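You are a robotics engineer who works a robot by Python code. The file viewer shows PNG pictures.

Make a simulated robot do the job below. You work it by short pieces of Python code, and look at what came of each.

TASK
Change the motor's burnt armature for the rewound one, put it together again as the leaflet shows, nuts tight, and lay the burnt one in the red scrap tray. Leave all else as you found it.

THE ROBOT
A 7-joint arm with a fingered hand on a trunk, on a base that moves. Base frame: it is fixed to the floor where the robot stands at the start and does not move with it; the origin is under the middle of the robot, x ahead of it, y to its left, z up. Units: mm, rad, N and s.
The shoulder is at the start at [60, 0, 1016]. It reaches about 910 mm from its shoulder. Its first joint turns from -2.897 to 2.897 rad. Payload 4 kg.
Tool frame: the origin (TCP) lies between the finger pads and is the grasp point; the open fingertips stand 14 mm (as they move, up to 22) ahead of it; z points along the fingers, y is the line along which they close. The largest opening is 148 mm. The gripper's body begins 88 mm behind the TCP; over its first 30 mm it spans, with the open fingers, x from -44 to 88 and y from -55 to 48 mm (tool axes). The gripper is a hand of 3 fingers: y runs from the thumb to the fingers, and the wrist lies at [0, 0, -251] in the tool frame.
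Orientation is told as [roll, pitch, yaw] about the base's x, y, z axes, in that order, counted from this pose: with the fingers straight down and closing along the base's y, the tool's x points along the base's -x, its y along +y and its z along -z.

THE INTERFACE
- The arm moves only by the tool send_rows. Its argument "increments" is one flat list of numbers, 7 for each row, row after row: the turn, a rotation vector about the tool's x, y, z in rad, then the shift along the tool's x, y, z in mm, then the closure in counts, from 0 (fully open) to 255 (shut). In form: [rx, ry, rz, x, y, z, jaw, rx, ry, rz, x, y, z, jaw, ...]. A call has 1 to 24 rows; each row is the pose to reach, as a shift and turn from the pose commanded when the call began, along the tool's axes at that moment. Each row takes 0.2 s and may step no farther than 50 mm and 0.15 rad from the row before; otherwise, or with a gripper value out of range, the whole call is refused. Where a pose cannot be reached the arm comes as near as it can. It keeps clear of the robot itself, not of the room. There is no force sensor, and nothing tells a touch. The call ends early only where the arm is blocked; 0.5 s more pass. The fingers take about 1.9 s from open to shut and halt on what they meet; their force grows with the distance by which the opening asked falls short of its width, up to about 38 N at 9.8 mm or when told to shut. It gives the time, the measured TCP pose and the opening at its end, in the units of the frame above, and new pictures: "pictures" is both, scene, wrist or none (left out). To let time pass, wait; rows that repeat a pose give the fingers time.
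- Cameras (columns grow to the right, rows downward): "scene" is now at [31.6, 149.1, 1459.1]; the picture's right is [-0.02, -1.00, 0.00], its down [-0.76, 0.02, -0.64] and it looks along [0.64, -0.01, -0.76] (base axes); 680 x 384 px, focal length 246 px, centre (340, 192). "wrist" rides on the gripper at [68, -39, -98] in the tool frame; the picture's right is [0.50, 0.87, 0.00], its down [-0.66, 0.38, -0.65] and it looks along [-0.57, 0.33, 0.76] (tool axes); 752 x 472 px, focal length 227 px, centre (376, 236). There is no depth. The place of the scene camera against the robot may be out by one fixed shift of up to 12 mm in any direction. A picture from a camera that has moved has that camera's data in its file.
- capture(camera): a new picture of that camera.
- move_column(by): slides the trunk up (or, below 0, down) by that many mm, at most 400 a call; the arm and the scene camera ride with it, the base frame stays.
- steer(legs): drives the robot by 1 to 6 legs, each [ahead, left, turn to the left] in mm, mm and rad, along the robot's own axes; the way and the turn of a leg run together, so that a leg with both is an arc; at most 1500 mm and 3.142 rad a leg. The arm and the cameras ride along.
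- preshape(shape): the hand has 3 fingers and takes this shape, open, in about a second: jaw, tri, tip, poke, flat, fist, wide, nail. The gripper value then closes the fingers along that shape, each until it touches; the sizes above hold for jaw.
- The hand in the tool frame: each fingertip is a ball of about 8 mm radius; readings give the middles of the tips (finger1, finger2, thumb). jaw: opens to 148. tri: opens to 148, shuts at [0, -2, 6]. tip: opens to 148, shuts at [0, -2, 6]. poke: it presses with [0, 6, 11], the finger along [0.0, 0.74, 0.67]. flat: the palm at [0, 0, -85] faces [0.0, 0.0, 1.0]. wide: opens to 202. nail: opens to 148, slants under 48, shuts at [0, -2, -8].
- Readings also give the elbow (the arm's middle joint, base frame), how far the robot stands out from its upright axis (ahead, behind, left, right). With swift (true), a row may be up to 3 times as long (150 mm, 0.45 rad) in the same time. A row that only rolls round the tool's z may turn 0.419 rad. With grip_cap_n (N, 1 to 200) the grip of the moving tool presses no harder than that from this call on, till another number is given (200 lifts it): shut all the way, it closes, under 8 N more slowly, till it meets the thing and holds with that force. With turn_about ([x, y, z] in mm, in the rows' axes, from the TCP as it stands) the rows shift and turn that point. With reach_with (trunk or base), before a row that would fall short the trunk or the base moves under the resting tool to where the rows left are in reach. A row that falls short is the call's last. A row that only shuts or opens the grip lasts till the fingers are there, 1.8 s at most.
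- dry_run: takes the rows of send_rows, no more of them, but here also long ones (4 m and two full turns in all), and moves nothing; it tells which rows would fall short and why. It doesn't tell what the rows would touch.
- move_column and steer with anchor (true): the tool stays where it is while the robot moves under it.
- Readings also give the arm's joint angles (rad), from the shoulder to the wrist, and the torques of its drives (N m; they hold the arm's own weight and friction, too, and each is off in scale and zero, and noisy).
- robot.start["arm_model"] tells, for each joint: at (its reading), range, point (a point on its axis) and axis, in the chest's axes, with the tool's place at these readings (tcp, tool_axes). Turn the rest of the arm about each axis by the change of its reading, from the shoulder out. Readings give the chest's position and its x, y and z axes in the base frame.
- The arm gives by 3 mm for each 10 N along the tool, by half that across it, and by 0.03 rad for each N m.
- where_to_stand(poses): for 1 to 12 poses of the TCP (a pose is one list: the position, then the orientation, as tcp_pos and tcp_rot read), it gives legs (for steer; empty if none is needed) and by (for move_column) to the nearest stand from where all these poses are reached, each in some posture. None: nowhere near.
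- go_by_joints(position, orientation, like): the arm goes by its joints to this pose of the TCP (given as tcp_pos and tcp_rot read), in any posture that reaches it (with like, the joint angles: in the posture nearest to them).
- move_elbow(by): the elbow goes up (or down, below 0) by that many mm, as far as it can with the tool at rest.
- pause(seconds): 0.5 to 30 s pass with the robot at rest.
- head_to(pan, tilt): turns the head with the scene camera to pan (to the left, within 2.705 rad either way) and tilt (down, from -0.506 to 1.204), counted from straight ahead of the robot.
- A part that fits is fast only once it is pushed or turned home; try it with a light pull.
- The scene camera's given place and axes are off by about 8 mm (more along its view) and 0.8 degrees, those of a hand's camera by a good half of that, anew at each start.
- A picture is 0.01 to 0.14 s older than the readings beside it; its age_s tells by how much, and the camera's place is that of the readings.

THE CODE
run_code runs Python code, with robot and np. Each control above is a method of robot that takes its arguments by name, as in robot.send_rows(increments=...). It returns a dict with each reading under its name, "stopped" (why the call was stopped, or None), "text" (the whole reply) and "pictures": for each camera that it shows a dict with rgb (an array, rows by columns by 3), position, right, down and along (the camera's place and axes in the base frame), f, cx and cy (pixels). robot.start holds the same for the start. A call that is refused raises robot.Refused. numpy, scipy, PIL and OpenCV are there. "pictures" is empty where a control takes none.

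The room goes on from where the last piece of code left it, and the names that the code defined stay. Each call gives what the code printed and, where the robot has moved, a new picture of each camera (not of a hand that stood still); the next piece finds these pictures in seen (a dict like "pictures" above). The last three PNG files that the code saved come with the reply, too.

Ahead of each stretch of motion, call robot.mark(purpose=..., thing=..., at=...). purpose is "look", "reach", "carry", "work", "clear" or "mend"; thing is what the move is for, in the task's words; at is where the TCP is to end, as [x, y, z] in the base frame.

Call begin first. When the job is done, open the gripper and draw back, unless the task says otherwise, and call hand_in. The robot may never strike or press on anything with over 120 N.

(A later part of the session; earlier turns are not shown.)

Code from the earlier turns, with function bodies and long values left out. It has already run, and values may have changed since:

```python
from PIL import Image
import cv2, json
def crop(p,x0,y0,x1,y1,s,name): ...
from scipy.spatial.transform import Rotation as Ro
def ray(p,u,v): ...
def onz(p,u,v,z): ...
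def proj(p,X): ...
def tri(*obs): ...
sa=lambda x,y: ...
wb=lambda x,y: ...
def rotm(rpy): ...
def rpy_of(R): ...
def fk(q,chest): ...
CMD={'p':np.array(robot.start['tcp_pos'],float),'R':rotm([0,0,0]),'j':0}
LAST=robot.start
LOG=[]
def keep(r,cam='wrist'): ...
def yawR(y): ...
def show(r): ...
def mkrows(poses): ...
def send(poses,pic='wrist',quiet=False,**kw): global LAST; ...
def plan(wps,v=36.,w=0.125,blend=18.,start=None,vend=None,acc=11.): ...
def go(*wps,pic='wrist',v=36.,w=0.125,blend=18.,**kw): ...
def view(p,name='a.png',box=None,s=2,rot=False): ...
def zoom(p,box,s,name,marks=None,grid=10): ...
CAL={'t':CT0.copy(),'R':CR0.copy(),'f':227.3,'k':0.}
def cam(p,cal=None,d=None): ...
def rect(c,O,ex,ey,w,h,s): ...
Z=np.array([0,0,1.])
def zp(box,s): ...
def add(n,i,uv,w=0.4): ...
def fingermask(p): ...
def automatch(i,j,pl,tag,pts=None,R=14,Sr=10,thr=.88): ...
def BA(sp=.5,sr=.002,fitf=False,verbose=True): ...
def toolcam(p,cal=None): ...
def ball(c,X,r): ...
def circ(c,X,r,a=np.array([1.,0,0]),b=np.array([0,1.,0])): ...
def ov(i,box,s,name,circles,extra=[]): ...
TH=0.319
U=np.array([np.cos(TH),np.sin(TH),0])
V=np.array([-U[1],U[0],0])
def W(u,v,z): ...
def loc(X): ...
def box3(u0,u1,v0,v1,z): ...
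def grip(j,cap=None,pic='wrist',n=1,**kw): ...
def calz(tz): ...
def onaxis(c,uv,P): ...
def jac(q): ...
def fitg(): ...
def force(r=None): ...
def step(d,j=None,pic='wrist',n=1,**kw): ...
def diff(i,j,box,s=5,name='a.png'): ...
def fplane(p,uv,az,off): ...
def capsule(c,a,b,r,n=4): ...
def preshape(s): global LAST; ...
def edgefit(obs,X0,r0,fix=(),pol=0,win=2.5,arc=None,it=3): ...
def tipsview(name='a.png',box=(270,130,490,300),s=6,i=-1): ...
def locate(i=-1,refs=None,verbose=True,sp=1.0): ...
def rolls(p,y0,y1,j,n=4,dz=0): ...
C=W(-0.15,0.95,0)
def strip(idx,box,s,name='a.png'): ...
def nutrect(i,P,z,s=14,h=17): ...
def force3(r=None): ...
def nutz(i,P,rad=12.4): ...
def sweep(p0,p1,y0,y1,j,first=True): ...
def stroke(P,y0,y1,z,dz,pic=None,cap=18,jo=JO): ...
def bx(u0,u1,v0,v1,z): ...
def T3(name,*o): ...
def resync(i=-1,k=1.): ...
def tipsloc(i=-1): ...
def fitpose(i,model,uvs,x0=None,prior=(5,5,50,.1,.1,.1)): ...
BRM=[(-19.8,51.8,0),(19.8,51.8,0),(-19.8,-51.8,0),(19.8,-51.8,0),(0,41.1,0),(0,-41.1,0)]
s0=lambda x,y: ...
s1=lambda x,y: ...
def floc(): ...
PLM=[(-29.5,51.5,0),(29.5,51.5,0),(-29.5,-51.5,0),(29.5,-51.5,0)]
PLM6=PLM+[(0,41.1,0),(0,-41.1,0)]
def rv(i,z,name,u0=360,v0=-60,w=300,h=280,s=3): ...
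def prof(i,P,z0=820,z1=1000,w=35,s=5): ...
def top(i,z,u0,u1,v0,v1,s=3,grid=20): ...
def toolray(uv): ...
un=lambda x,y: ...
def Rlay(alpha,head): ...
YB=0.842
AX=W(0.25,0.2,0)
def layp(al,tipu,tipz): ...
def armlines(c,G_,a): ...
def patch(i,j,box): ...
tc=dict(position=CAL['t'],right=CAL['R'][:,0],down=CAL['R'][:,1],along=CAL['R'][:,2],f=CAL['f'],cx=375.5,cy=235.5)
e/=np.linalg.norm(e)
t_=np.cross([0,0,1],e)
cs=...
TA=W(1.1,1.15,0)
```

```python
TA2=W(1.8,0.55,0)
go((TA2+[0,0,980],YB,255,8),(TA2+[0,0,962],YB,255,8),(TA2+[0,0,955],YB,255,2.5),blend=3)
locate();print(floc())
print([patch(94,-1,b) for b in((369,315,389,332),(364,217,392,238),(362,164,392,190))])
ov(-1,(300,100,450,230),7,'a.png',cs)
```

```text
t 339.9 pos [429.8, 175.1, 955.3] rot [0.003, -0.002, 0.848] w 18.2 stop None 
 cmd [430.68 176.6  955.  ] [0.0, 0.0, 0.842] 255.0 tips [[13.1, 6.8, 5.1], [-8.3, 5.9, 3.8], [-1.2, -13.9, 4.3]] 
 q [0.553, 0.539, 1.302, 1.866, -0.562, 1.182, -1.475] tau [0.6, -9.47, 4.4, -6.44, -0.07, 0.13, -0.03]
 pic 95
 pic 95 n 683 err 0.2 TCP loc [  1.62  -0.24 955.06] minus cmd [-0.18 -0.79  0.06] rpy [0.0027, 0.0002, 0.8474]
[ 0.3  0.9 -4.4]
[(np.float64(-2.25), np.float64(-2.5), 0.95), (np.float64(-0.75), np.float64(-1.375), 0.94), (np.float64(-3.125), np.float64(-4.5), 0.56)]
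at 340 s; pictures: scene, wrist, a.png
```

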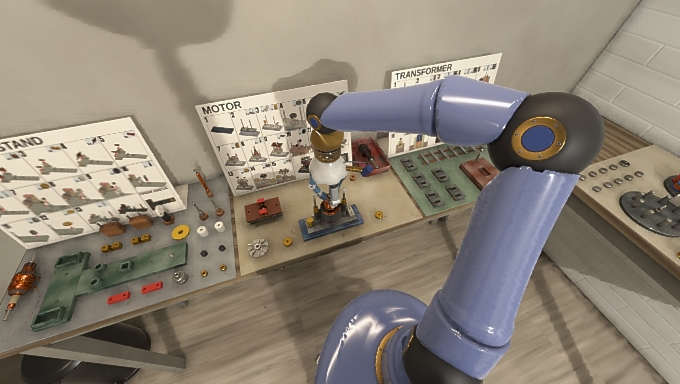

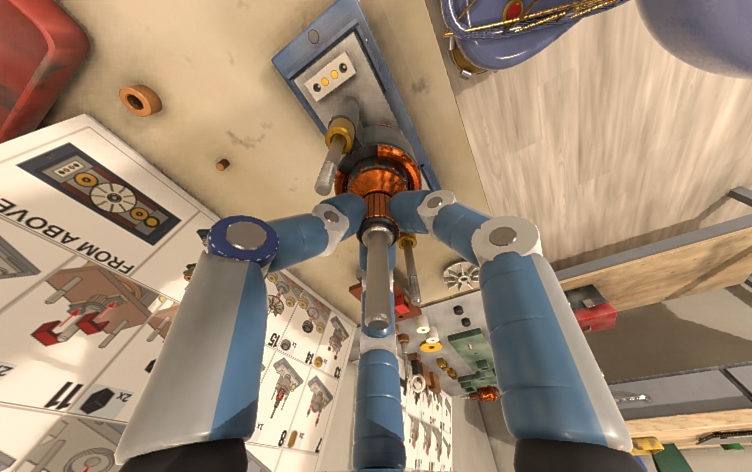

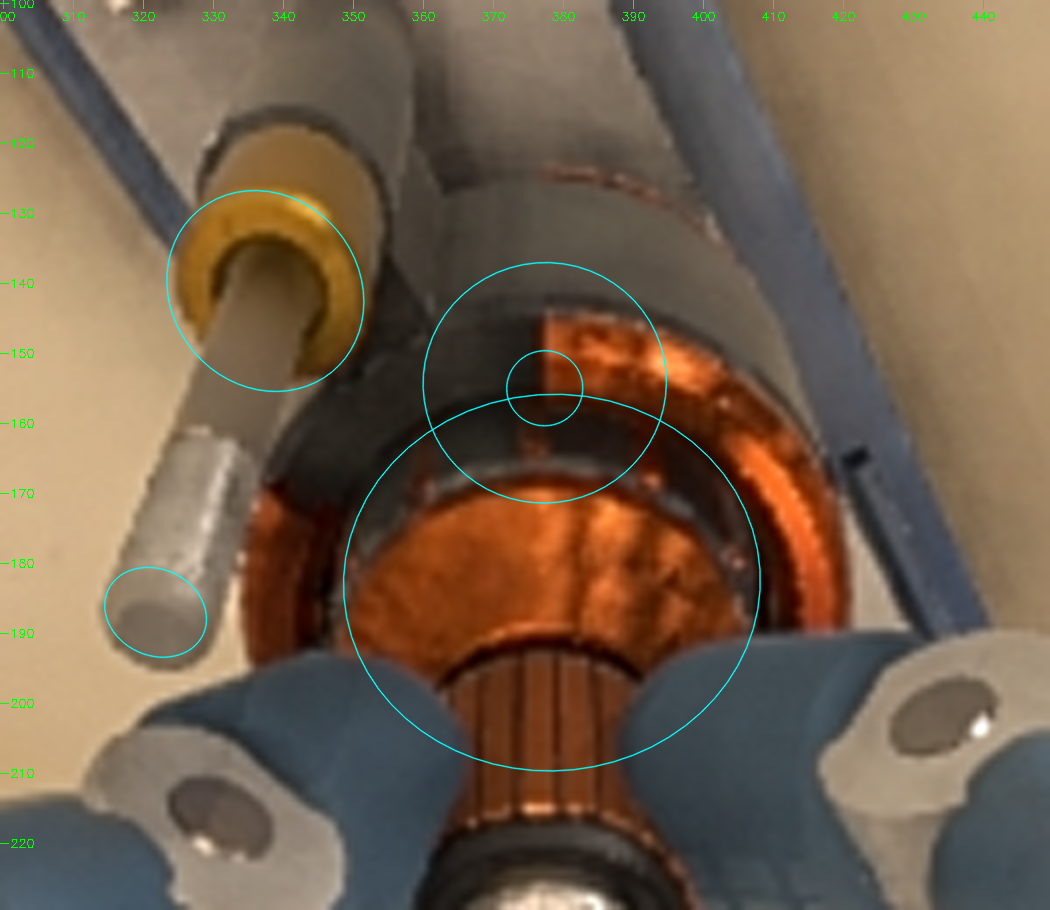

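```python
TA3=W(1.7,1.6,0)
go((TA3+[0,0,951],YB,255,3),(TA3+[0,0,943],YB,255,2.5),blend=1)
locate();print(floc())
print([patch(95,-1,b) for b in((369,315,389,332),(364,217,392,238))])
ov(-1,(316,140,436,340),6,'a.png',[(AX+[0,0,995.5],4.4),(AX+[0,0,948],10.5),(AX+[0,0,928],10.5),(AX+[0,0,952],7.5),(AX+[0,0,909],18.5)])
```

```text
t 341.2 pos [429.8, 177.0, 943.0] rot [0.003, -0.002, 0.848] w 18.2 stop None 
 cmd [430.26 177.56 943.  ] [0.0, 0.0, 0.842] 255.0 tips [[13.1, 6.8, 5.1], [-8.3, 5.9, 3.8], [-1.2, -13.9, 4.3]] 
 q [0.532, 0.553, 1.279, 1.885, -0.581, 1.152, -1.459] tau [0.07, -9.76, 4.6, -6.55, -0.08, 0.01, 0.05]
 pic 96
 pic 96 n 623 err 0.22 TCP loc [  1.6    1.08 942.71] minus cmd [-0.1  -0.52 -0.29] rpy [0.0032, 0.0001, 0.8476]
[-0.2  0.5 -4.7]
[(np.float64(0.25), np.float64(0.5), 0.99), (np.float64(-0.25), np.float64(0.0), 0.95)]
at 341 s; pictures: scene, wrist, a.png
```

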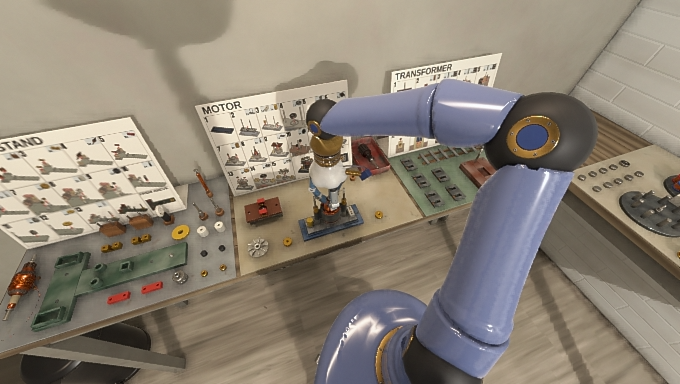

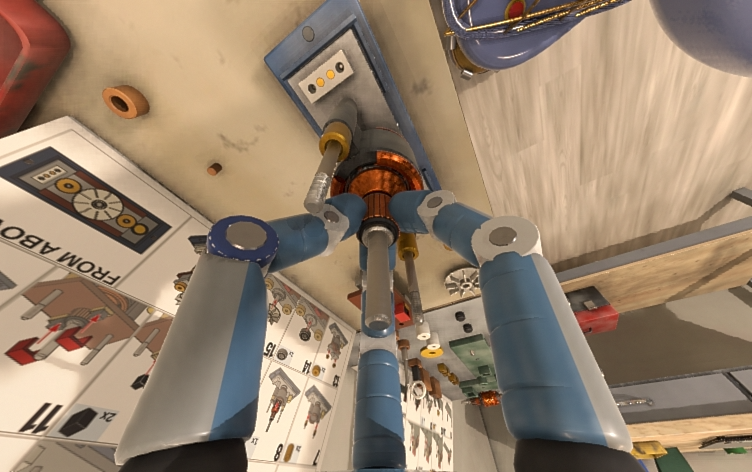

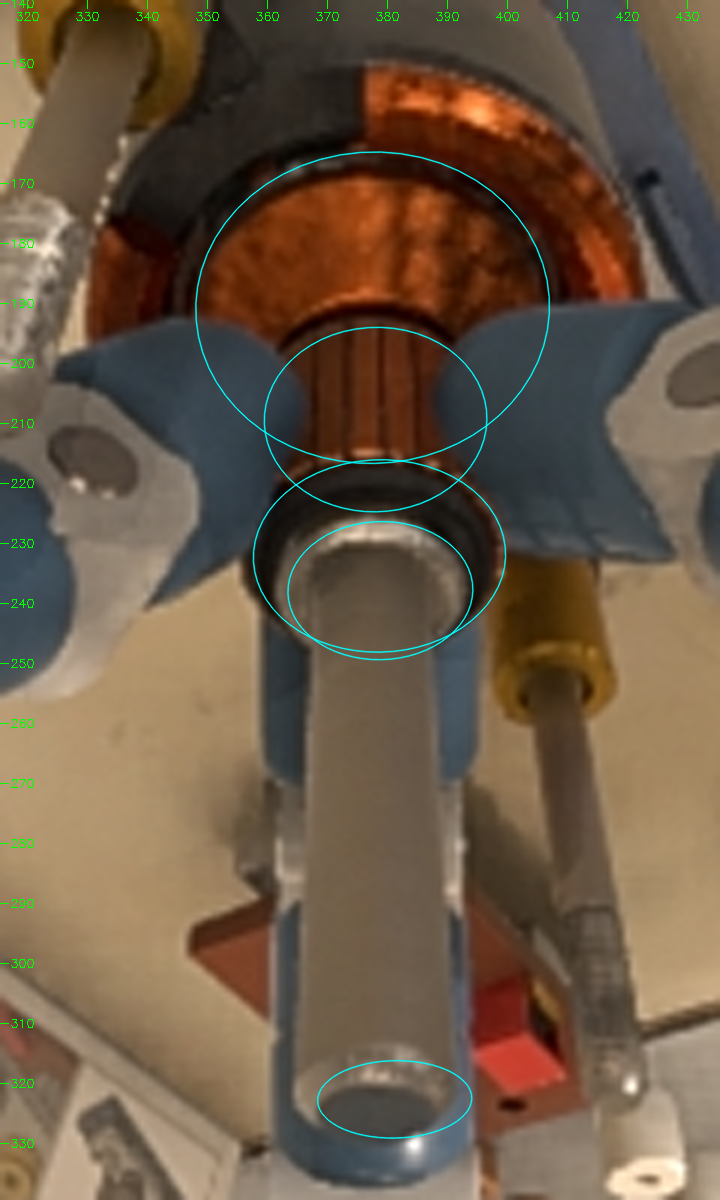

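```python
robot.mark(purpose='work',thing='rewound armature',at=list(W(1,1.8,940)))
send([(W(1.35,1.7,941.5),yawR(YB),255),(W(1.0,1.8,940),yawR(YB),255)])
locate();print(floc())
print([patch(96,-1,b) for b in((369,315,389,332),(364,217,392,238))])
ov(-1,(316,140,436,340),6,'a.png',[(AX+[0,0,995.5],4.4),(AX+[0,0,948],10.5),(AX+[0,0,928],10.5),(AX+[0,0,952],7.5),(AX+[0,0,909],18.5)])
```

```text
t 342.0 pos [428.8, 176.8, 941.0] rot [0.002, -0.002, 0.848] w 18.6 stop None 
 cmd [429.53 177.53 940.  ] [0.0, 0.0, 0.842] 255 tips [[13.1, 6.8, 5.1], [-8.3, 5.9, 3.8], [-1.2, -13.9, 4.3]] 
 q [0.529, 0.555, 1.276, 1.888, -0.583, 1.147, -1.456] tau [0.11, -8.54, 3.45, -4.86, 0.01, 0.19, -0.02]
 pic 97
 pic 97 n 610 err 0.21 TCP loc [  1.18   1.88 941.44] minus cmd [0.18 0.08 1.44] rpy [0.0018, -0.0006, 0.8476]
[0.6 0.6 0.9]
[(np.float64(0.75), np.float64(1.875), 0.96), (np.float64(0.5), np.float64(0.75), 0.96)]
at 342 s; pictures: scene, wrist, a.png
```

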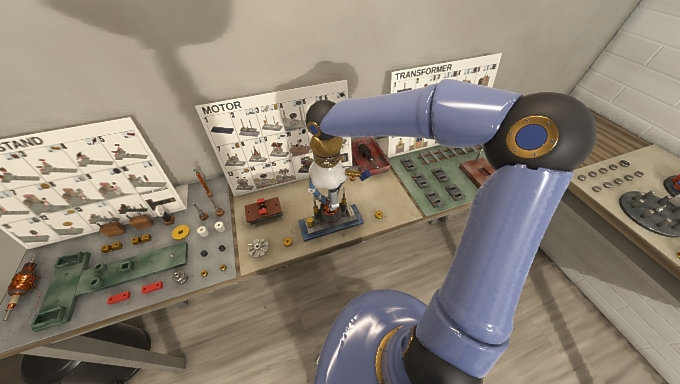

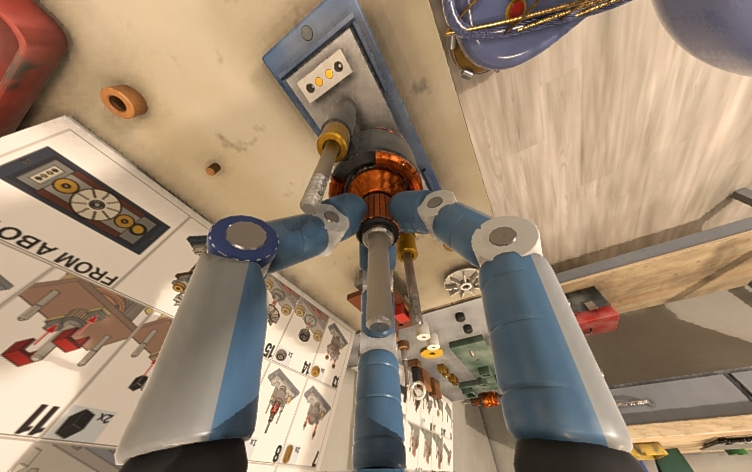

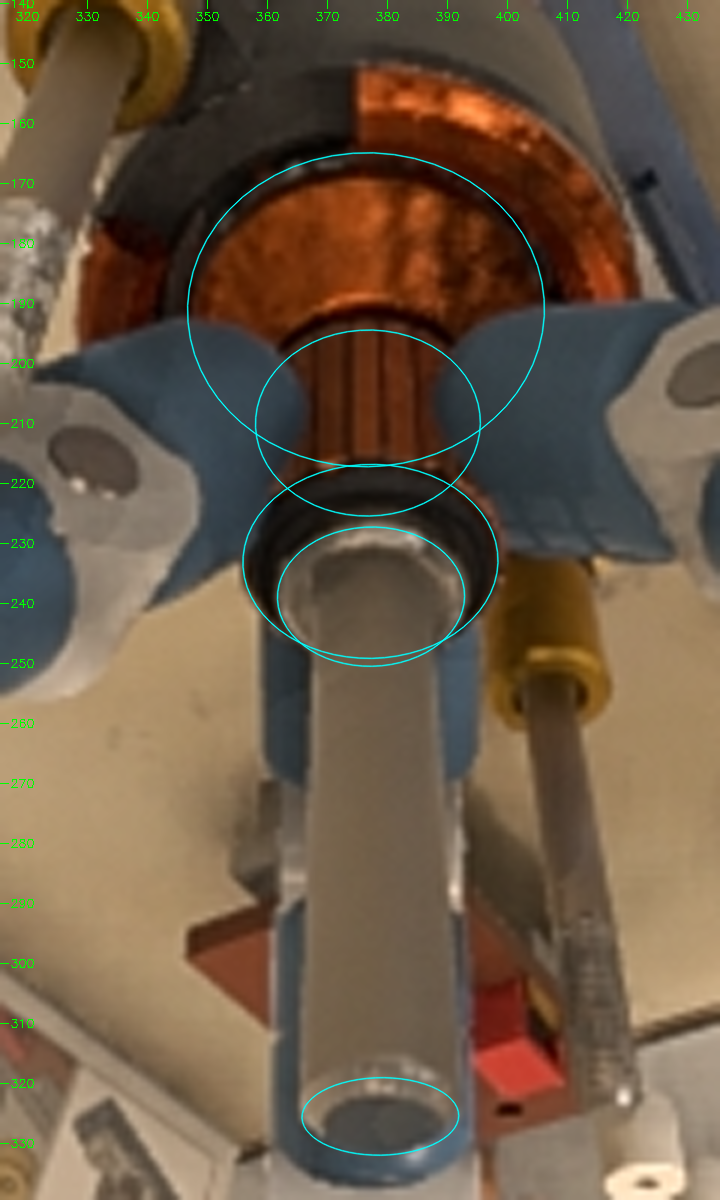

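```python
print(PLM,BRM)
try: print(PLM6)
except: pass
locate(85)
zoom(LOG[85],(270,85,490,260),6,'a.png')
```

```text
[(-29.5, 51.5, 0), (29.5, 51.5, 0), (-29.5, -51.5, 0), (29.5, -51.5, 0)] [(-19.8, 51.8, 0), (19.8, 51.8, 0), (-19.8, -51.8, 0), (19.8, -51.8, 0), (0, 41.1, 0), (0, -41.1, 0)]
[(-29.5, 51.5, 0), (29.5, 51.5, 0), (-29.5, -51.5, 0), (29.5, -51.5, 0), (0, 41.1, 0), (0, -41.1, 0)]
 pic 85 n 193 err 0.39 TCP loc [ 90.02 184.11 906.35] minus cmd [ 0.12 -0.75  1.35] rpy [0.0067, -0.0021, 0.331]
at 342 s; pictures: a.png
```

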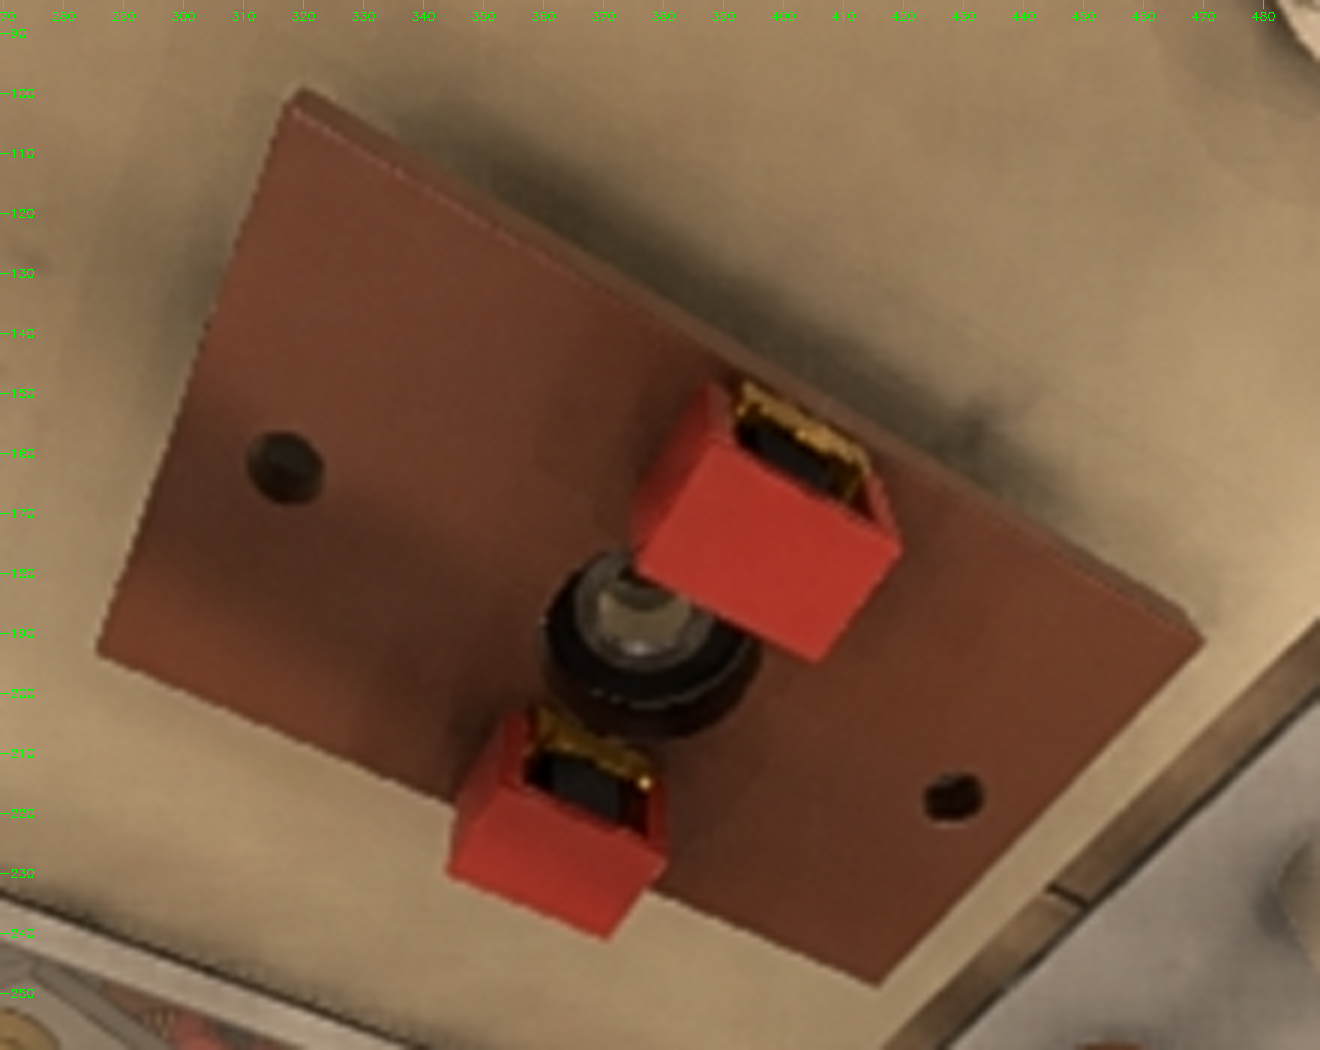

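```python
z_=zp((270,85),6)
xpl=fitpose(85,PLM6,[z_(*q) for q in((1205,642),(877,987),(285,107),(96,651),(953,797),(286,468))],[90,185,869,0,0,0.01])
for i in list(range(71,86)):
    p=LOG[i];print(i,'cmd',loc(p['cp']),'T',loc(p['T']) if 'T' in p else None,np.array(p['tips']).tolist(),[k for k in p if k not in('rgb','g','position','right','down','along','f','cx','cy','tp','tr','cp','cR','T','Rt','d','tips')][:5])
Image.fromarray(np.vstack([np.hstack([LOG[i]['rgb'][60:400,150:600] for i in ii]) for ii in((79,80,81),(82,83,84))])).save('a.png')
```

```text
pose [ 89.56 185.04 869.69] [0.005, 0.003, 0.02] err 0.38
71 cmd [  0.4   9.  981. ] T [  0.67  10.15 982.08] [[64.9, 38.1, 6.3], [-64.9, 38.0, 5.8], [0.0, -75.1, 5.5]] ['age_s', 'cam']
72 cmd [  1.05   8.5  962.5 ] T [  1.56   6.55 962.1 ] [[26.4, 14.1, 6.2], [-23.6, 12.9, 5.1], [0.5, -62.1, 6.0]] ['age_s', 'cam']
73 cmd [  1.2   5.3 970.5] T [  1.66   4.65 969.48] [[25.5, 16.2, 5.5], [-23.8, 15.2, 6.4], [-0.4, -60.5, 6.1]] ['age_s', 'cam']
74 cmd [  1.5   1.8 982. ] T [  0.98   2.   981.72] [[25.8, 17.4, 5.9], [-25.1, 17.1, 5.1], [-0.2, -58.2, 6.1]] ['age_s', 'cam']
75 cmd [  25.   50. 1036.] T [  24.22   49.56 1035.69] [[26.3, 19.1, 5.9], [-24.2, 17.8, 6.2], [-0.2, -57.0, 6.9]] ['age_s', 'cam']
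76 cmd [ 90.  185.  851.5] T [ 89.96 184.8  853.38] [[26.0, 17.6, 6.3], [-24.2, 17.8, 6.2], [-0.2, -57.0, 6.9]] ['age_s', 'cam']
77 cmd [ 90.  185.  849.7] T [ 90.11 184.5  852.62] [[26.0, 17.6, 6.3], [-24.2, 17.8, 6.2], [-0.2, -57.0, 6.9]] ['age_s', 'cam']
78 cmd [ 90.07 184.7  886.  ] T [ 90.96 184.75 885.24] [[59.7, 35.5, 6.0], [-60.8, 34.6, 6.0], [0.1, -69.6, 6.4]] ['age_s', 'cam']
79 cmd [  0.6   4.5 968. ] T [ -0.43   5.75 966.9 ] [[64.9, 37.0, 6.9], [-64.9, 37.2, 6.2], [-0.3, -75.6, 5.8]] ['age_s', 'cam']
80 cmd [  0.6   6.  938. ] T [  0.03   5.7  937.4 ] [[35.8, 20.9, 6.0], [-37.1, 21.6, 6.1], [0.9, -61.9, 5.9]] ['age_s', 'cam']
81 cmd [  0.9   2.5 948. ] T [  0.97   2.09 947.89] [[35.1, 20.7, 6.4], [-35.8, 21.1, 5.4], [-0.5, -59.5, 6.5]] ['age_s', 'cam']
82 cmd [  25.   55. 1030.] T [  25.54   55.53 1029.33] [[34.8, 22.8, 6.0], [-35.5, 24.0, 6.4], [0.3, -56.0, 5.7]] ['age_s', 'cam']
83 cmd [ 89.9  184.86 870.5 ] T [ 89.67 184.28 870.43] [[34.8, 22.8, 6.0], [-35.5, 24.0, 6.4], [-0.4, -55.7, 6.3]] ['age_s', 'cam']
84 cmd [ 89.9  184.86 868.  ] T [ 89.36 184.17 870.06] [[34.8, 22.8, 6.0], [-35.5, 24.0, 6.4], [-0.4, -55.7, 6.3]] ['age_s', 'cam']
85 cmd [ 89.9  184.86 905.  ] T [ 90.02 184.11 906.35] [[60.9, 35.1, 6.2], [-59.8, 34.7, 5.9], [0.7, -70.6, 6.0]] ['age_s', 'cam']
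at 342 s; pictures: a.png
```

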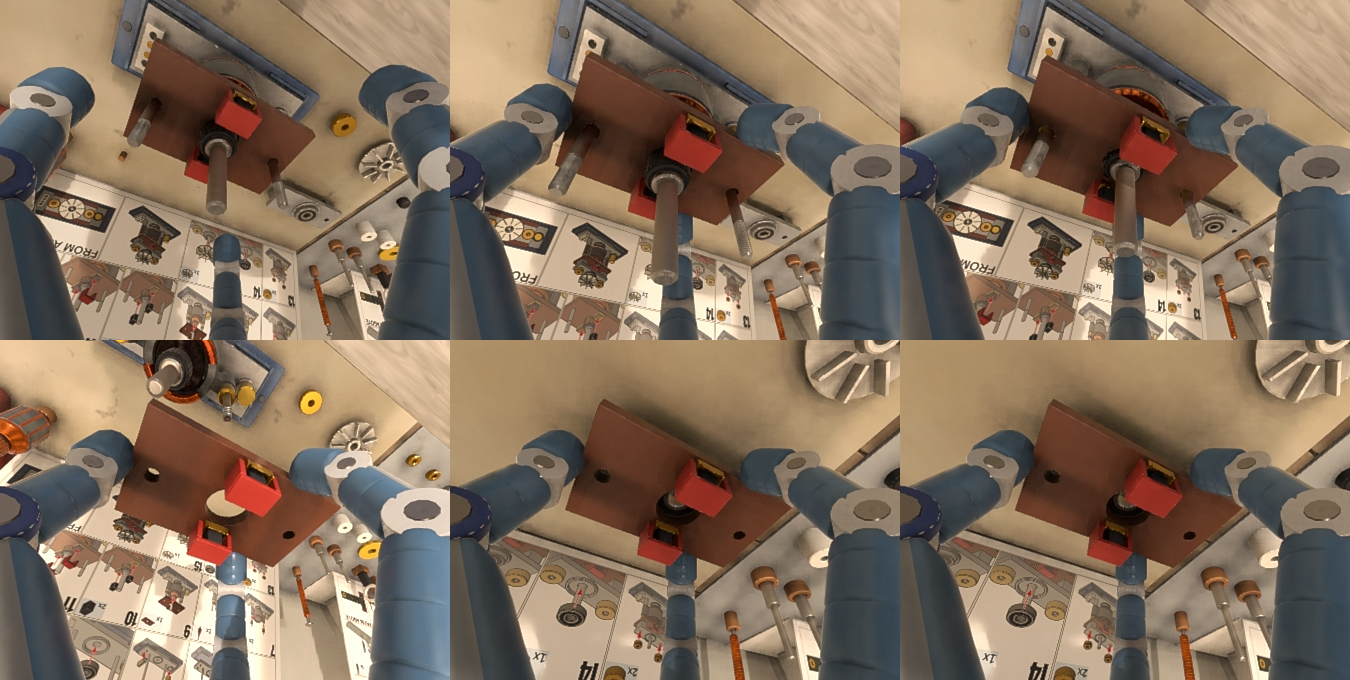

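```python
c=cam(LOG[85])
for q in((722,442),(902,548),(818,662),(633,566),(503,787),(668,860),(607,940),(445,872)):
    X=loc(onz(c,*z_(*q),869.7+15))-xpl[:3];print(Ro.from_rotvec(xpl[3:]).inv().apply(X),end=' ')
print()
for i in(48,80,82):
    pass
zoom(LOG[82],(290,150,520,310),6,'a.png')
zoom(LOG[84],(290,100,520,290),6,'b.png')
```

```text
[-27.88  -9.07  14.98] [-27.47  10.23  14.88] [-14.02  10.31  14.92] [-14.16 -10.05  15.02] [13.87 -9.6  15.1 ] [14.04 10.08 15.  ] [27.45  9.93 15.03] [ 27.13 -10.15  15.14]
at 342 s; pictures: a.png, b.png
```

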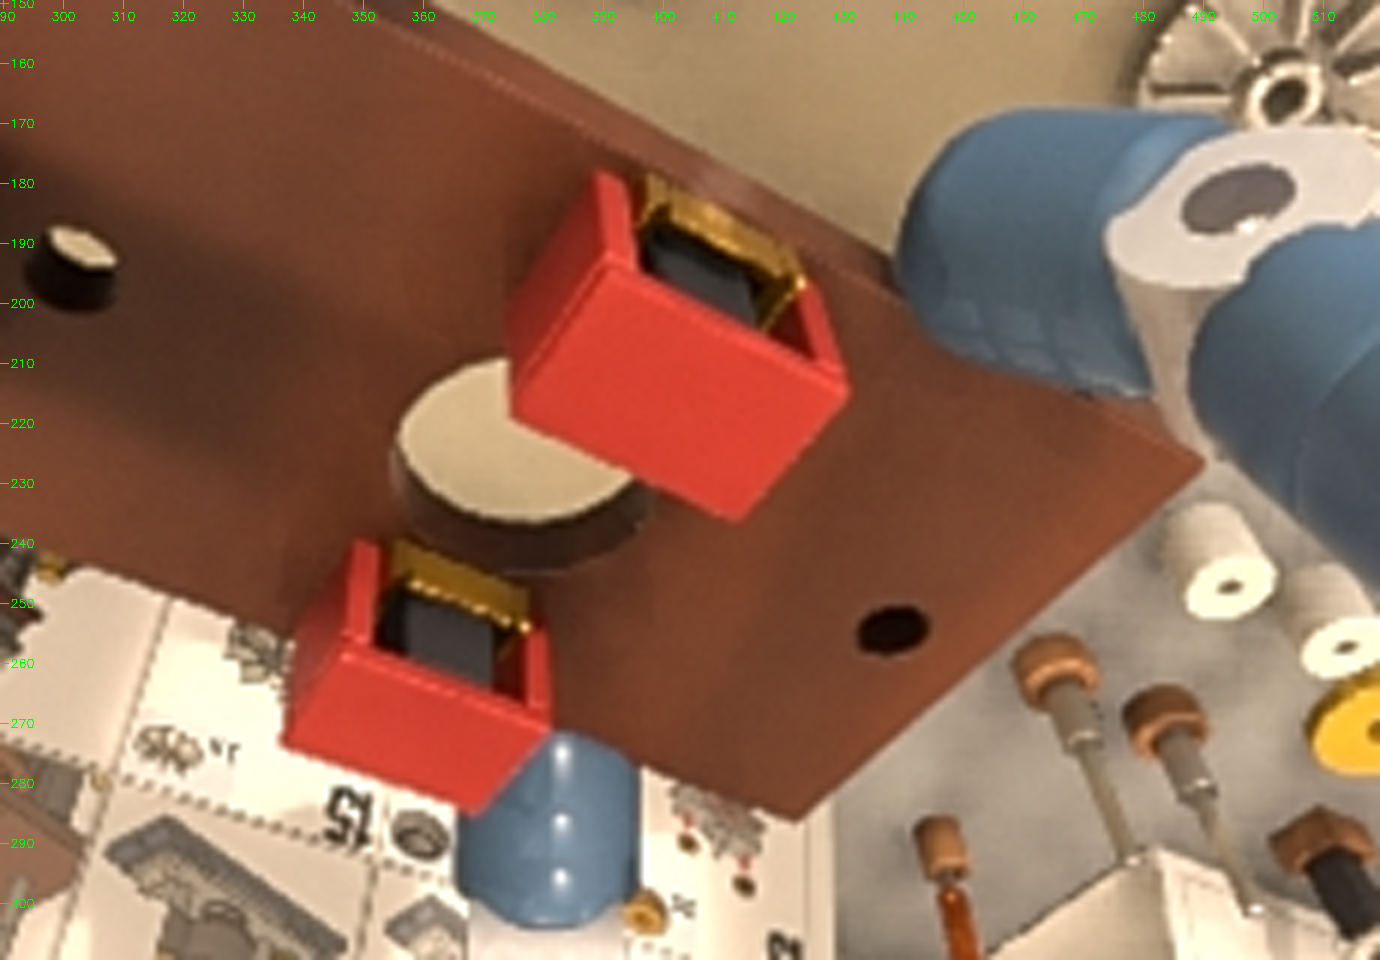

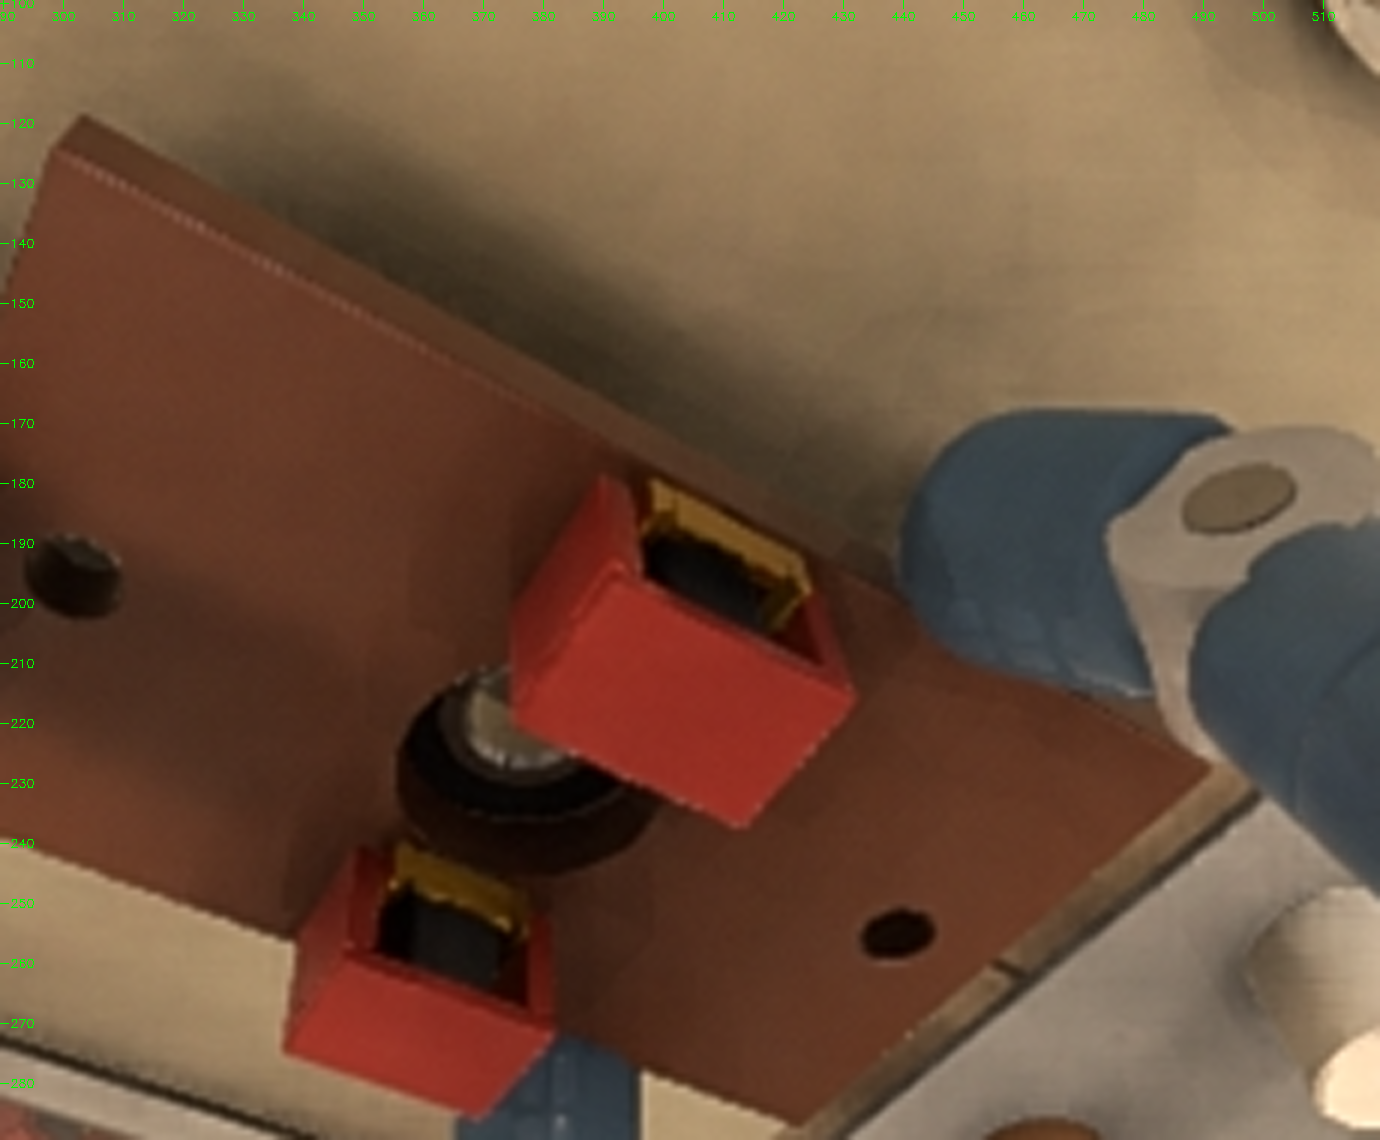

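```python
robot.mark(purpose='clear',thing='rewound armature',at=list(W(0.5,1,1020)))
grip(182,pic=None,quiet=True)
YP=TH+xpl[5];PG=W(xpl[0]+13*np.sin(xpl[5]),xpl[1]-13,0)
rows=plan([(W(0.6,1.2,985),YB,182,24),(W(0.6,1.2,1035),YB,178),(PG+[0,0,985]-10*U-15*V,YP,90),(PG+[0,0,905],YP,90,28),(PG+[0,0,871.2],YP,90,12)],blend=22)
k=6
print(len(rows),[np.round(loc(r[0])).tolist() for r in rows[:10]])
robot.mark(purpose='reach',thing='brush plate',at=list(PG+[0,0,871.2]))
send(rows);locate();print(tipsloc())
zoom(LOG[-1],(220,90,560,330),4,'a.png',[proj(cam(LOG[-1]),C+(Ro.from_rotvec(xpl[3:]).apply(np.array(PLM,float)[[0,1,3,2,0]])+xpl[:3])@np.array([U,V,Z]))])
zoom(robot.capture(camera='scene')['pictures']['scene'],(230,130,400,270),6,'b.png')
```

```text
17 [[1.0, 2.0, 947.0], [1.0, 1.0, 963.0], [1.0, 1.0, 986.0], [1.0, 1.0, 1014.0], [7.0, 13.0, 1030.0], [21.0, 42.0, 1022.0], [36.0, 71.0, 1013.0], [51.0, 100.0, 1003.0], [66.0, 129.0, 994.0], [78.0, 153.0, 982.0]]
t 347.3 pos [457.6, 364.6, 872.0] rot [-0.001, 0.003, 0.342] w 94.4 stop None 
 cmd [460.47 367.03 871.2 ] [0.0, 0.0, 0.339] 90.0 tips [[48.1, 28.2, 6.3], [-47.5, 29.0, 6.4], [-0.1, -54.8, 5.7]] 
 q [-0.209, 0.876, 0.906, 1.401, -0.703, 1.204, -0.723] tau [-0.17, -15.08, 4.16, -5.4, -0.05, 0.12, -0.03]
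 pic 98
 pic 98 n 75 err 0.34 TCP loc [ 87.3  171.54 872.38] minus cmd [-2.52 -0.5   1.18] rpy [0.0016, 0.0024, 0.341]
[[ 38.57 198.68 866.25]
 [134.13 201.58 865.92]
 [ 88.59 116.76 866.6 ]]
at 347 s; pictures: scene, wrist, a.png, b.png
```

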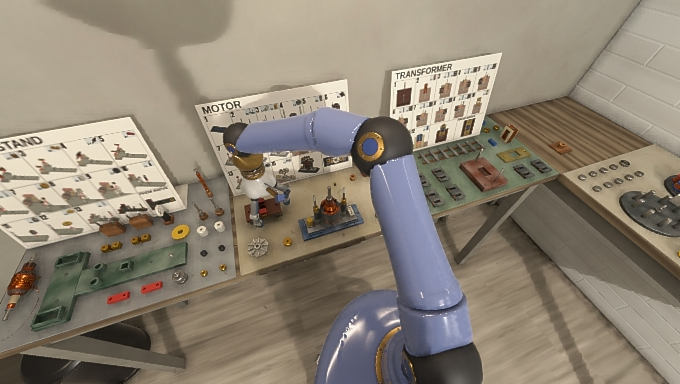

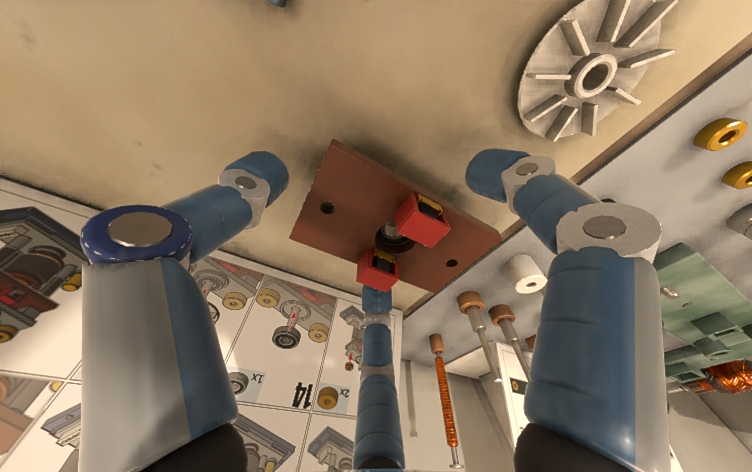

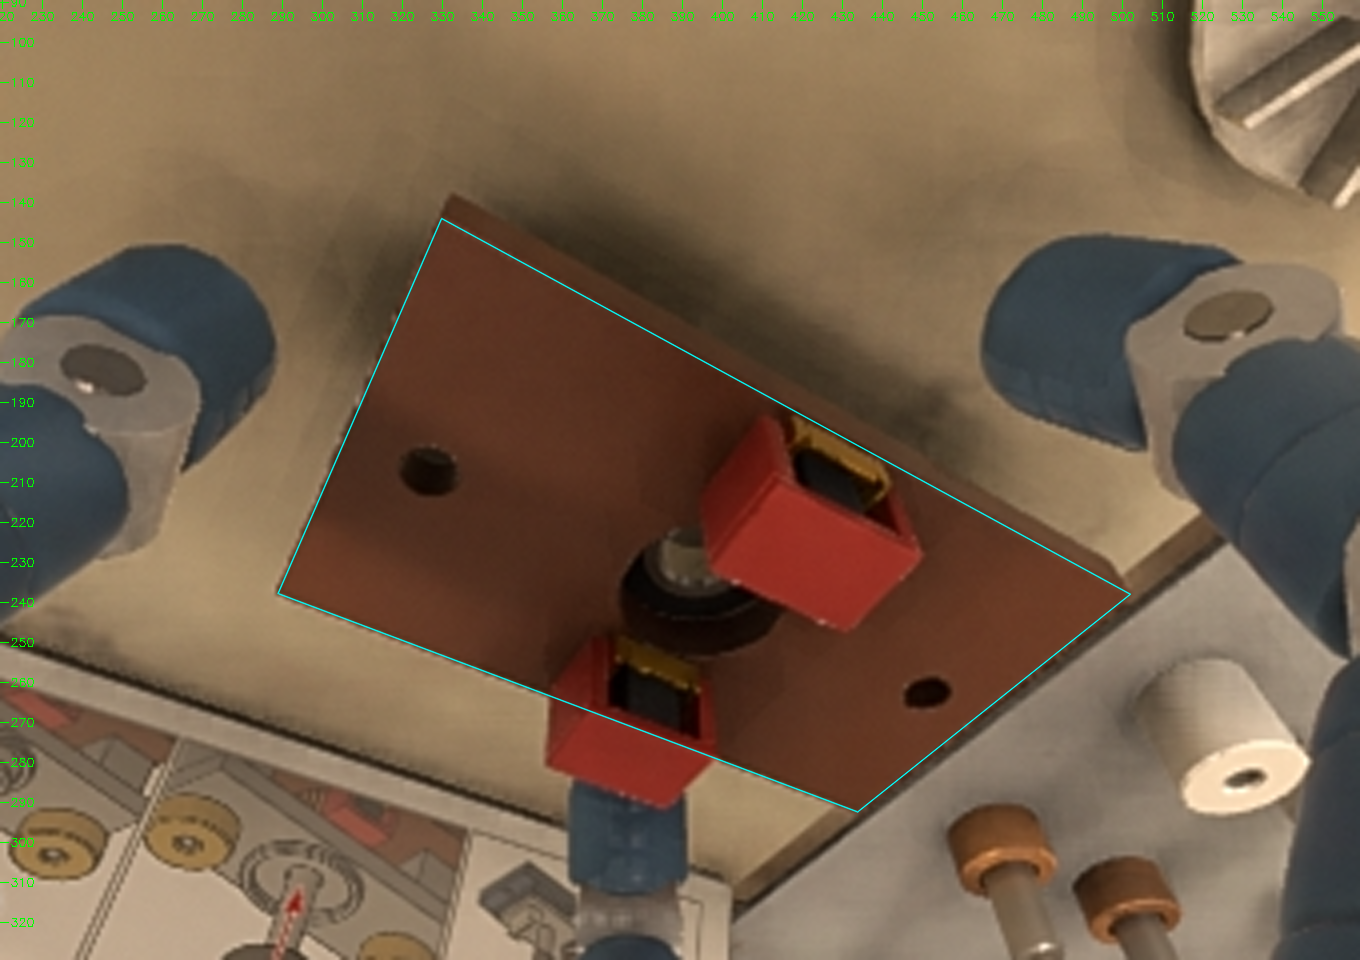

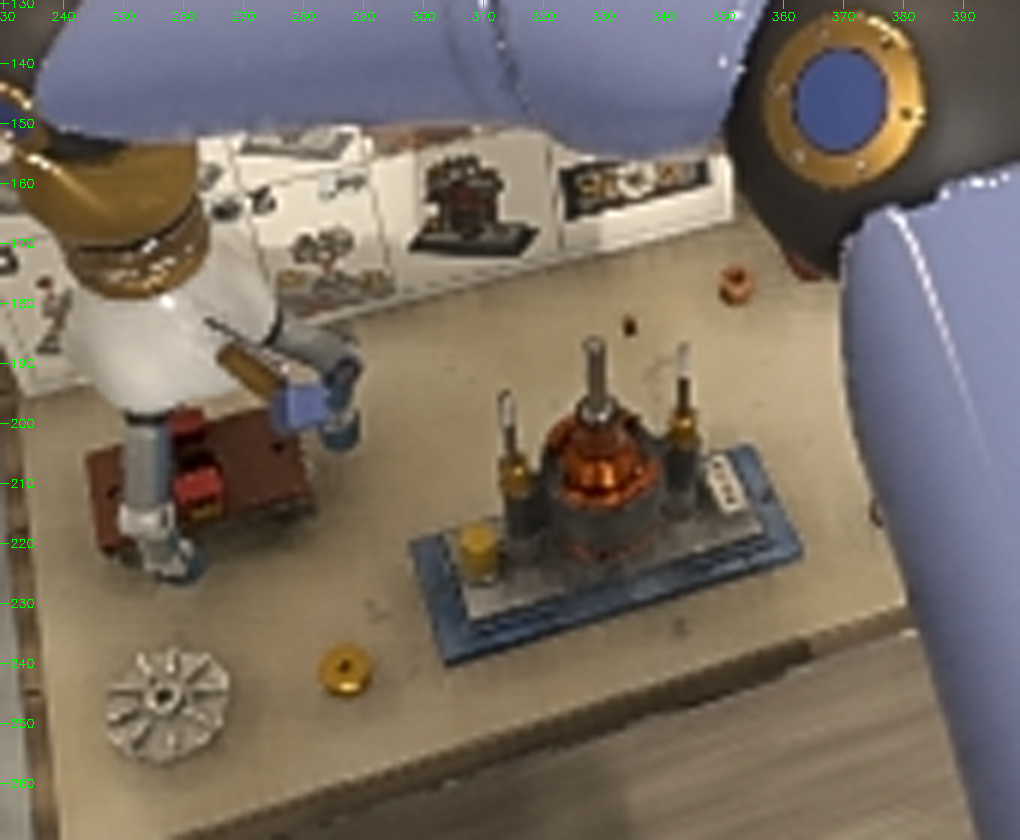

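```python
resync(k=1.)
q=PG+[0,0,870.9]
send([(q,yawR(YP),104),(q,yawR(YP),255)],grip_cap_n=9);locate();print(tipsloc(),floc())
zoom(LOG[-1],(220,90,560,330),4,'a.png',[proj(cam(LOG[-1]),C+(Ro.from_rotvec(xpl[3:]).apply(np.array(PLM,float)[[0,1,3,2,0]])+xpl[:3])@np.array([U,V,Z]))])
```

```text
t 348.9 pos [462.4, 367.9, 871.1] rot [0.0, 0.003, 0.342] w 65.3 stop None 
 cmd [460.47 367.03 870.9 ] [0.0, 0.0, 0.339] 255 tips [[36.2, 21.8, 5.5], [-37.1, 21.2, 5.9], [0.4, -40.0, 6.2]] 
 q [-0.215, 0.885, 0.902, 1.388, -0.705, 1.206, -0.728] tau [-0.08, -15.43, 4.49, -5.04, -0.02, 0.01, 0.02]
 pic 99
 pic 99 n 81 err 0.35 TCP loc [ 90.71 171.82 870.82] minus cmd [ 0.9  -0.22 -0.08] rpy [0.0025, 0.0021, 0.3423]
[[ 54.01 192.78 865.45]
 [127.3  193.89 864.89]
 [ 91.23 131.83 864.52]] [-0.2  0.2  0.1]
at 349 s; pictures: scene, wrist, a.png
```

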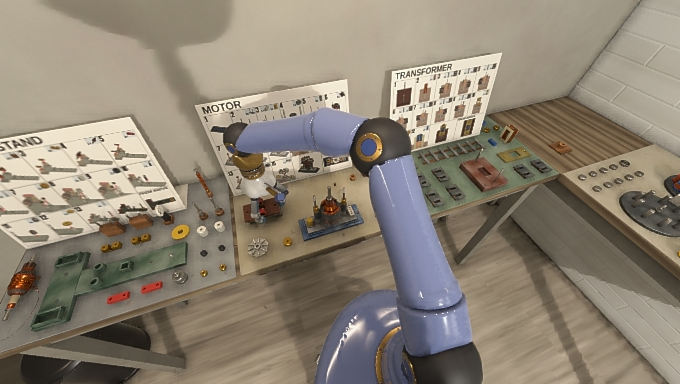

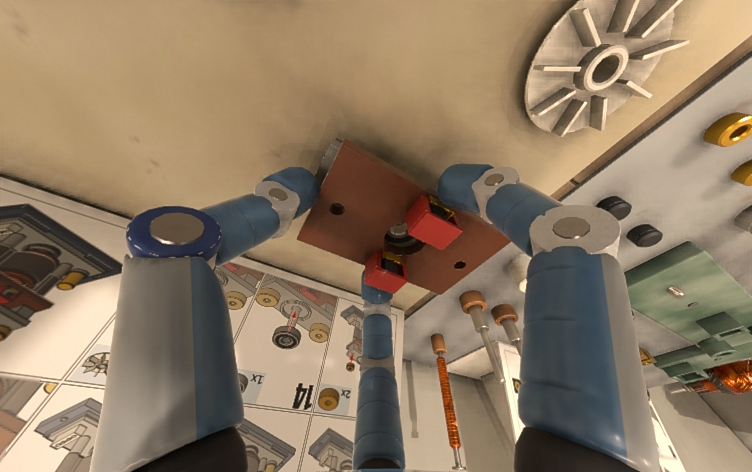

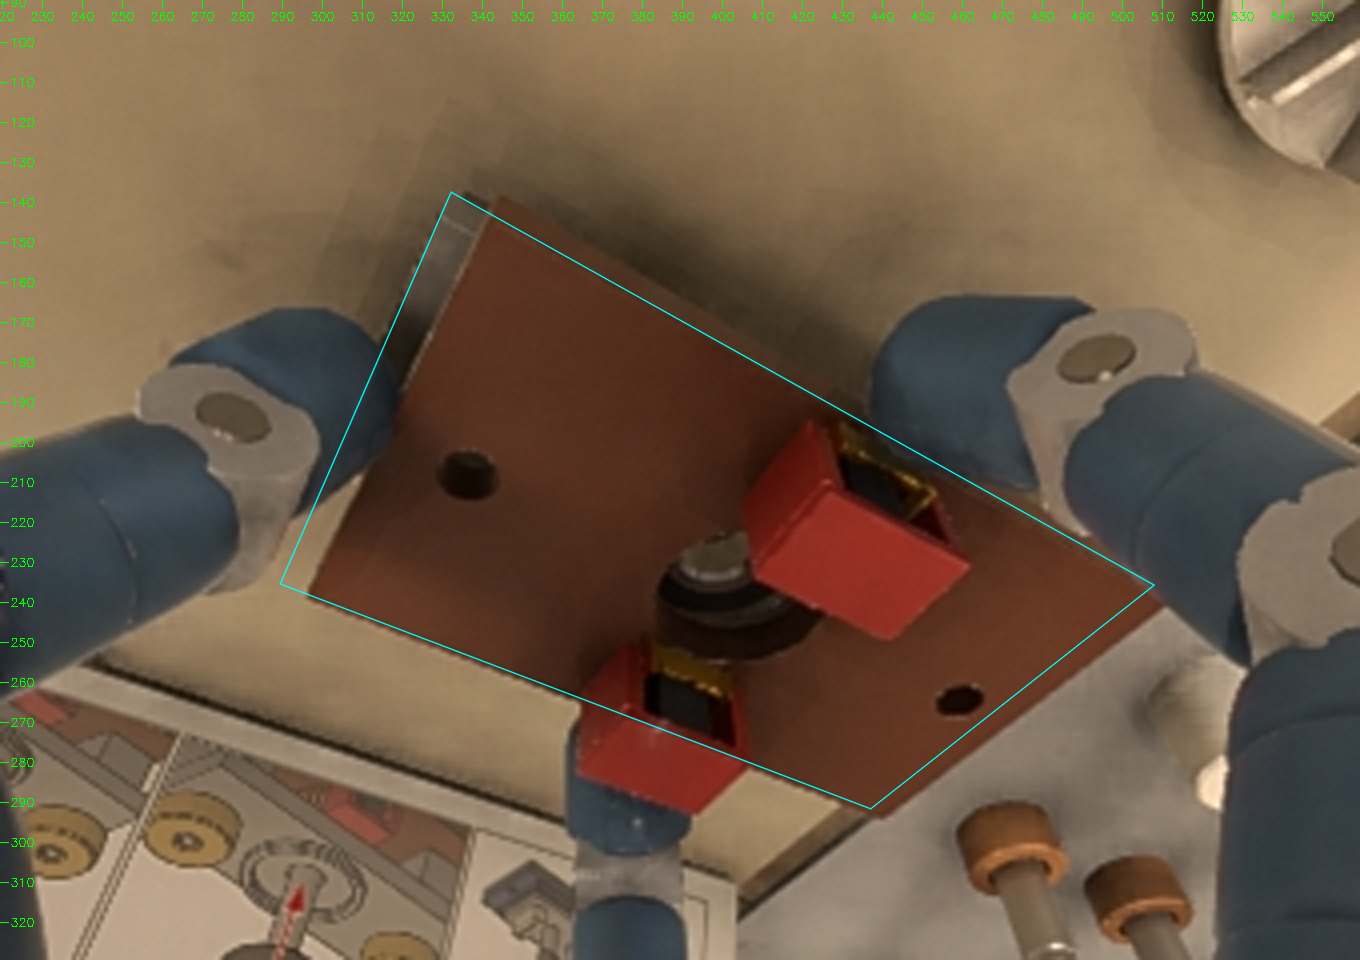

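```python
robot.mark(purpose='carry',thing='brush plate',at=list(W(0.5,-17.5,938)))
p=CMD['p'].copy()
send([(p+[0,0,d],CMD['R'],255) for d in (2,6,13,22,32)]);locate();print(tipsloc(),floc())
zoom(LOG[-1],(280,120,540,310),5,'a.png')
```

```text
t 350.3 pos [461.7, 368.4, 902.6] rot [-0.001, 0.003, 0.342] w 65.2 stop None 
 cmd [460.47 367.03 902.9 ] [0.0, 0.0, 0.339] 255 tips [[35.3, 19.5, 6.9], [-35.5, 19.9, 5.8], [0.3, -38.6, 4.3]] 
 q [-0.216, 0.848, 0.92, 1.344, -0.672, 1.272, -0.752] tau [-0.13, -15.58, 4.56, -5.79, -0.05, 0.11, -0.03]
 pic 100
 pic 100 n 151 err 0.32 TCP loc [ 91.34 171.93 902.85] minus cmd [ 1.53 -0.1  -0.05] rpy [0.0016, 0.0019, 0.3434]
[[ 55.56 190.58 896.05]
 [126.33 192.7  897.01]
 [ 91.97 133.34 898.49]] [-0.1  0.4 -1.1]
at 350 s; pictures: scene, wrist, a.png
```

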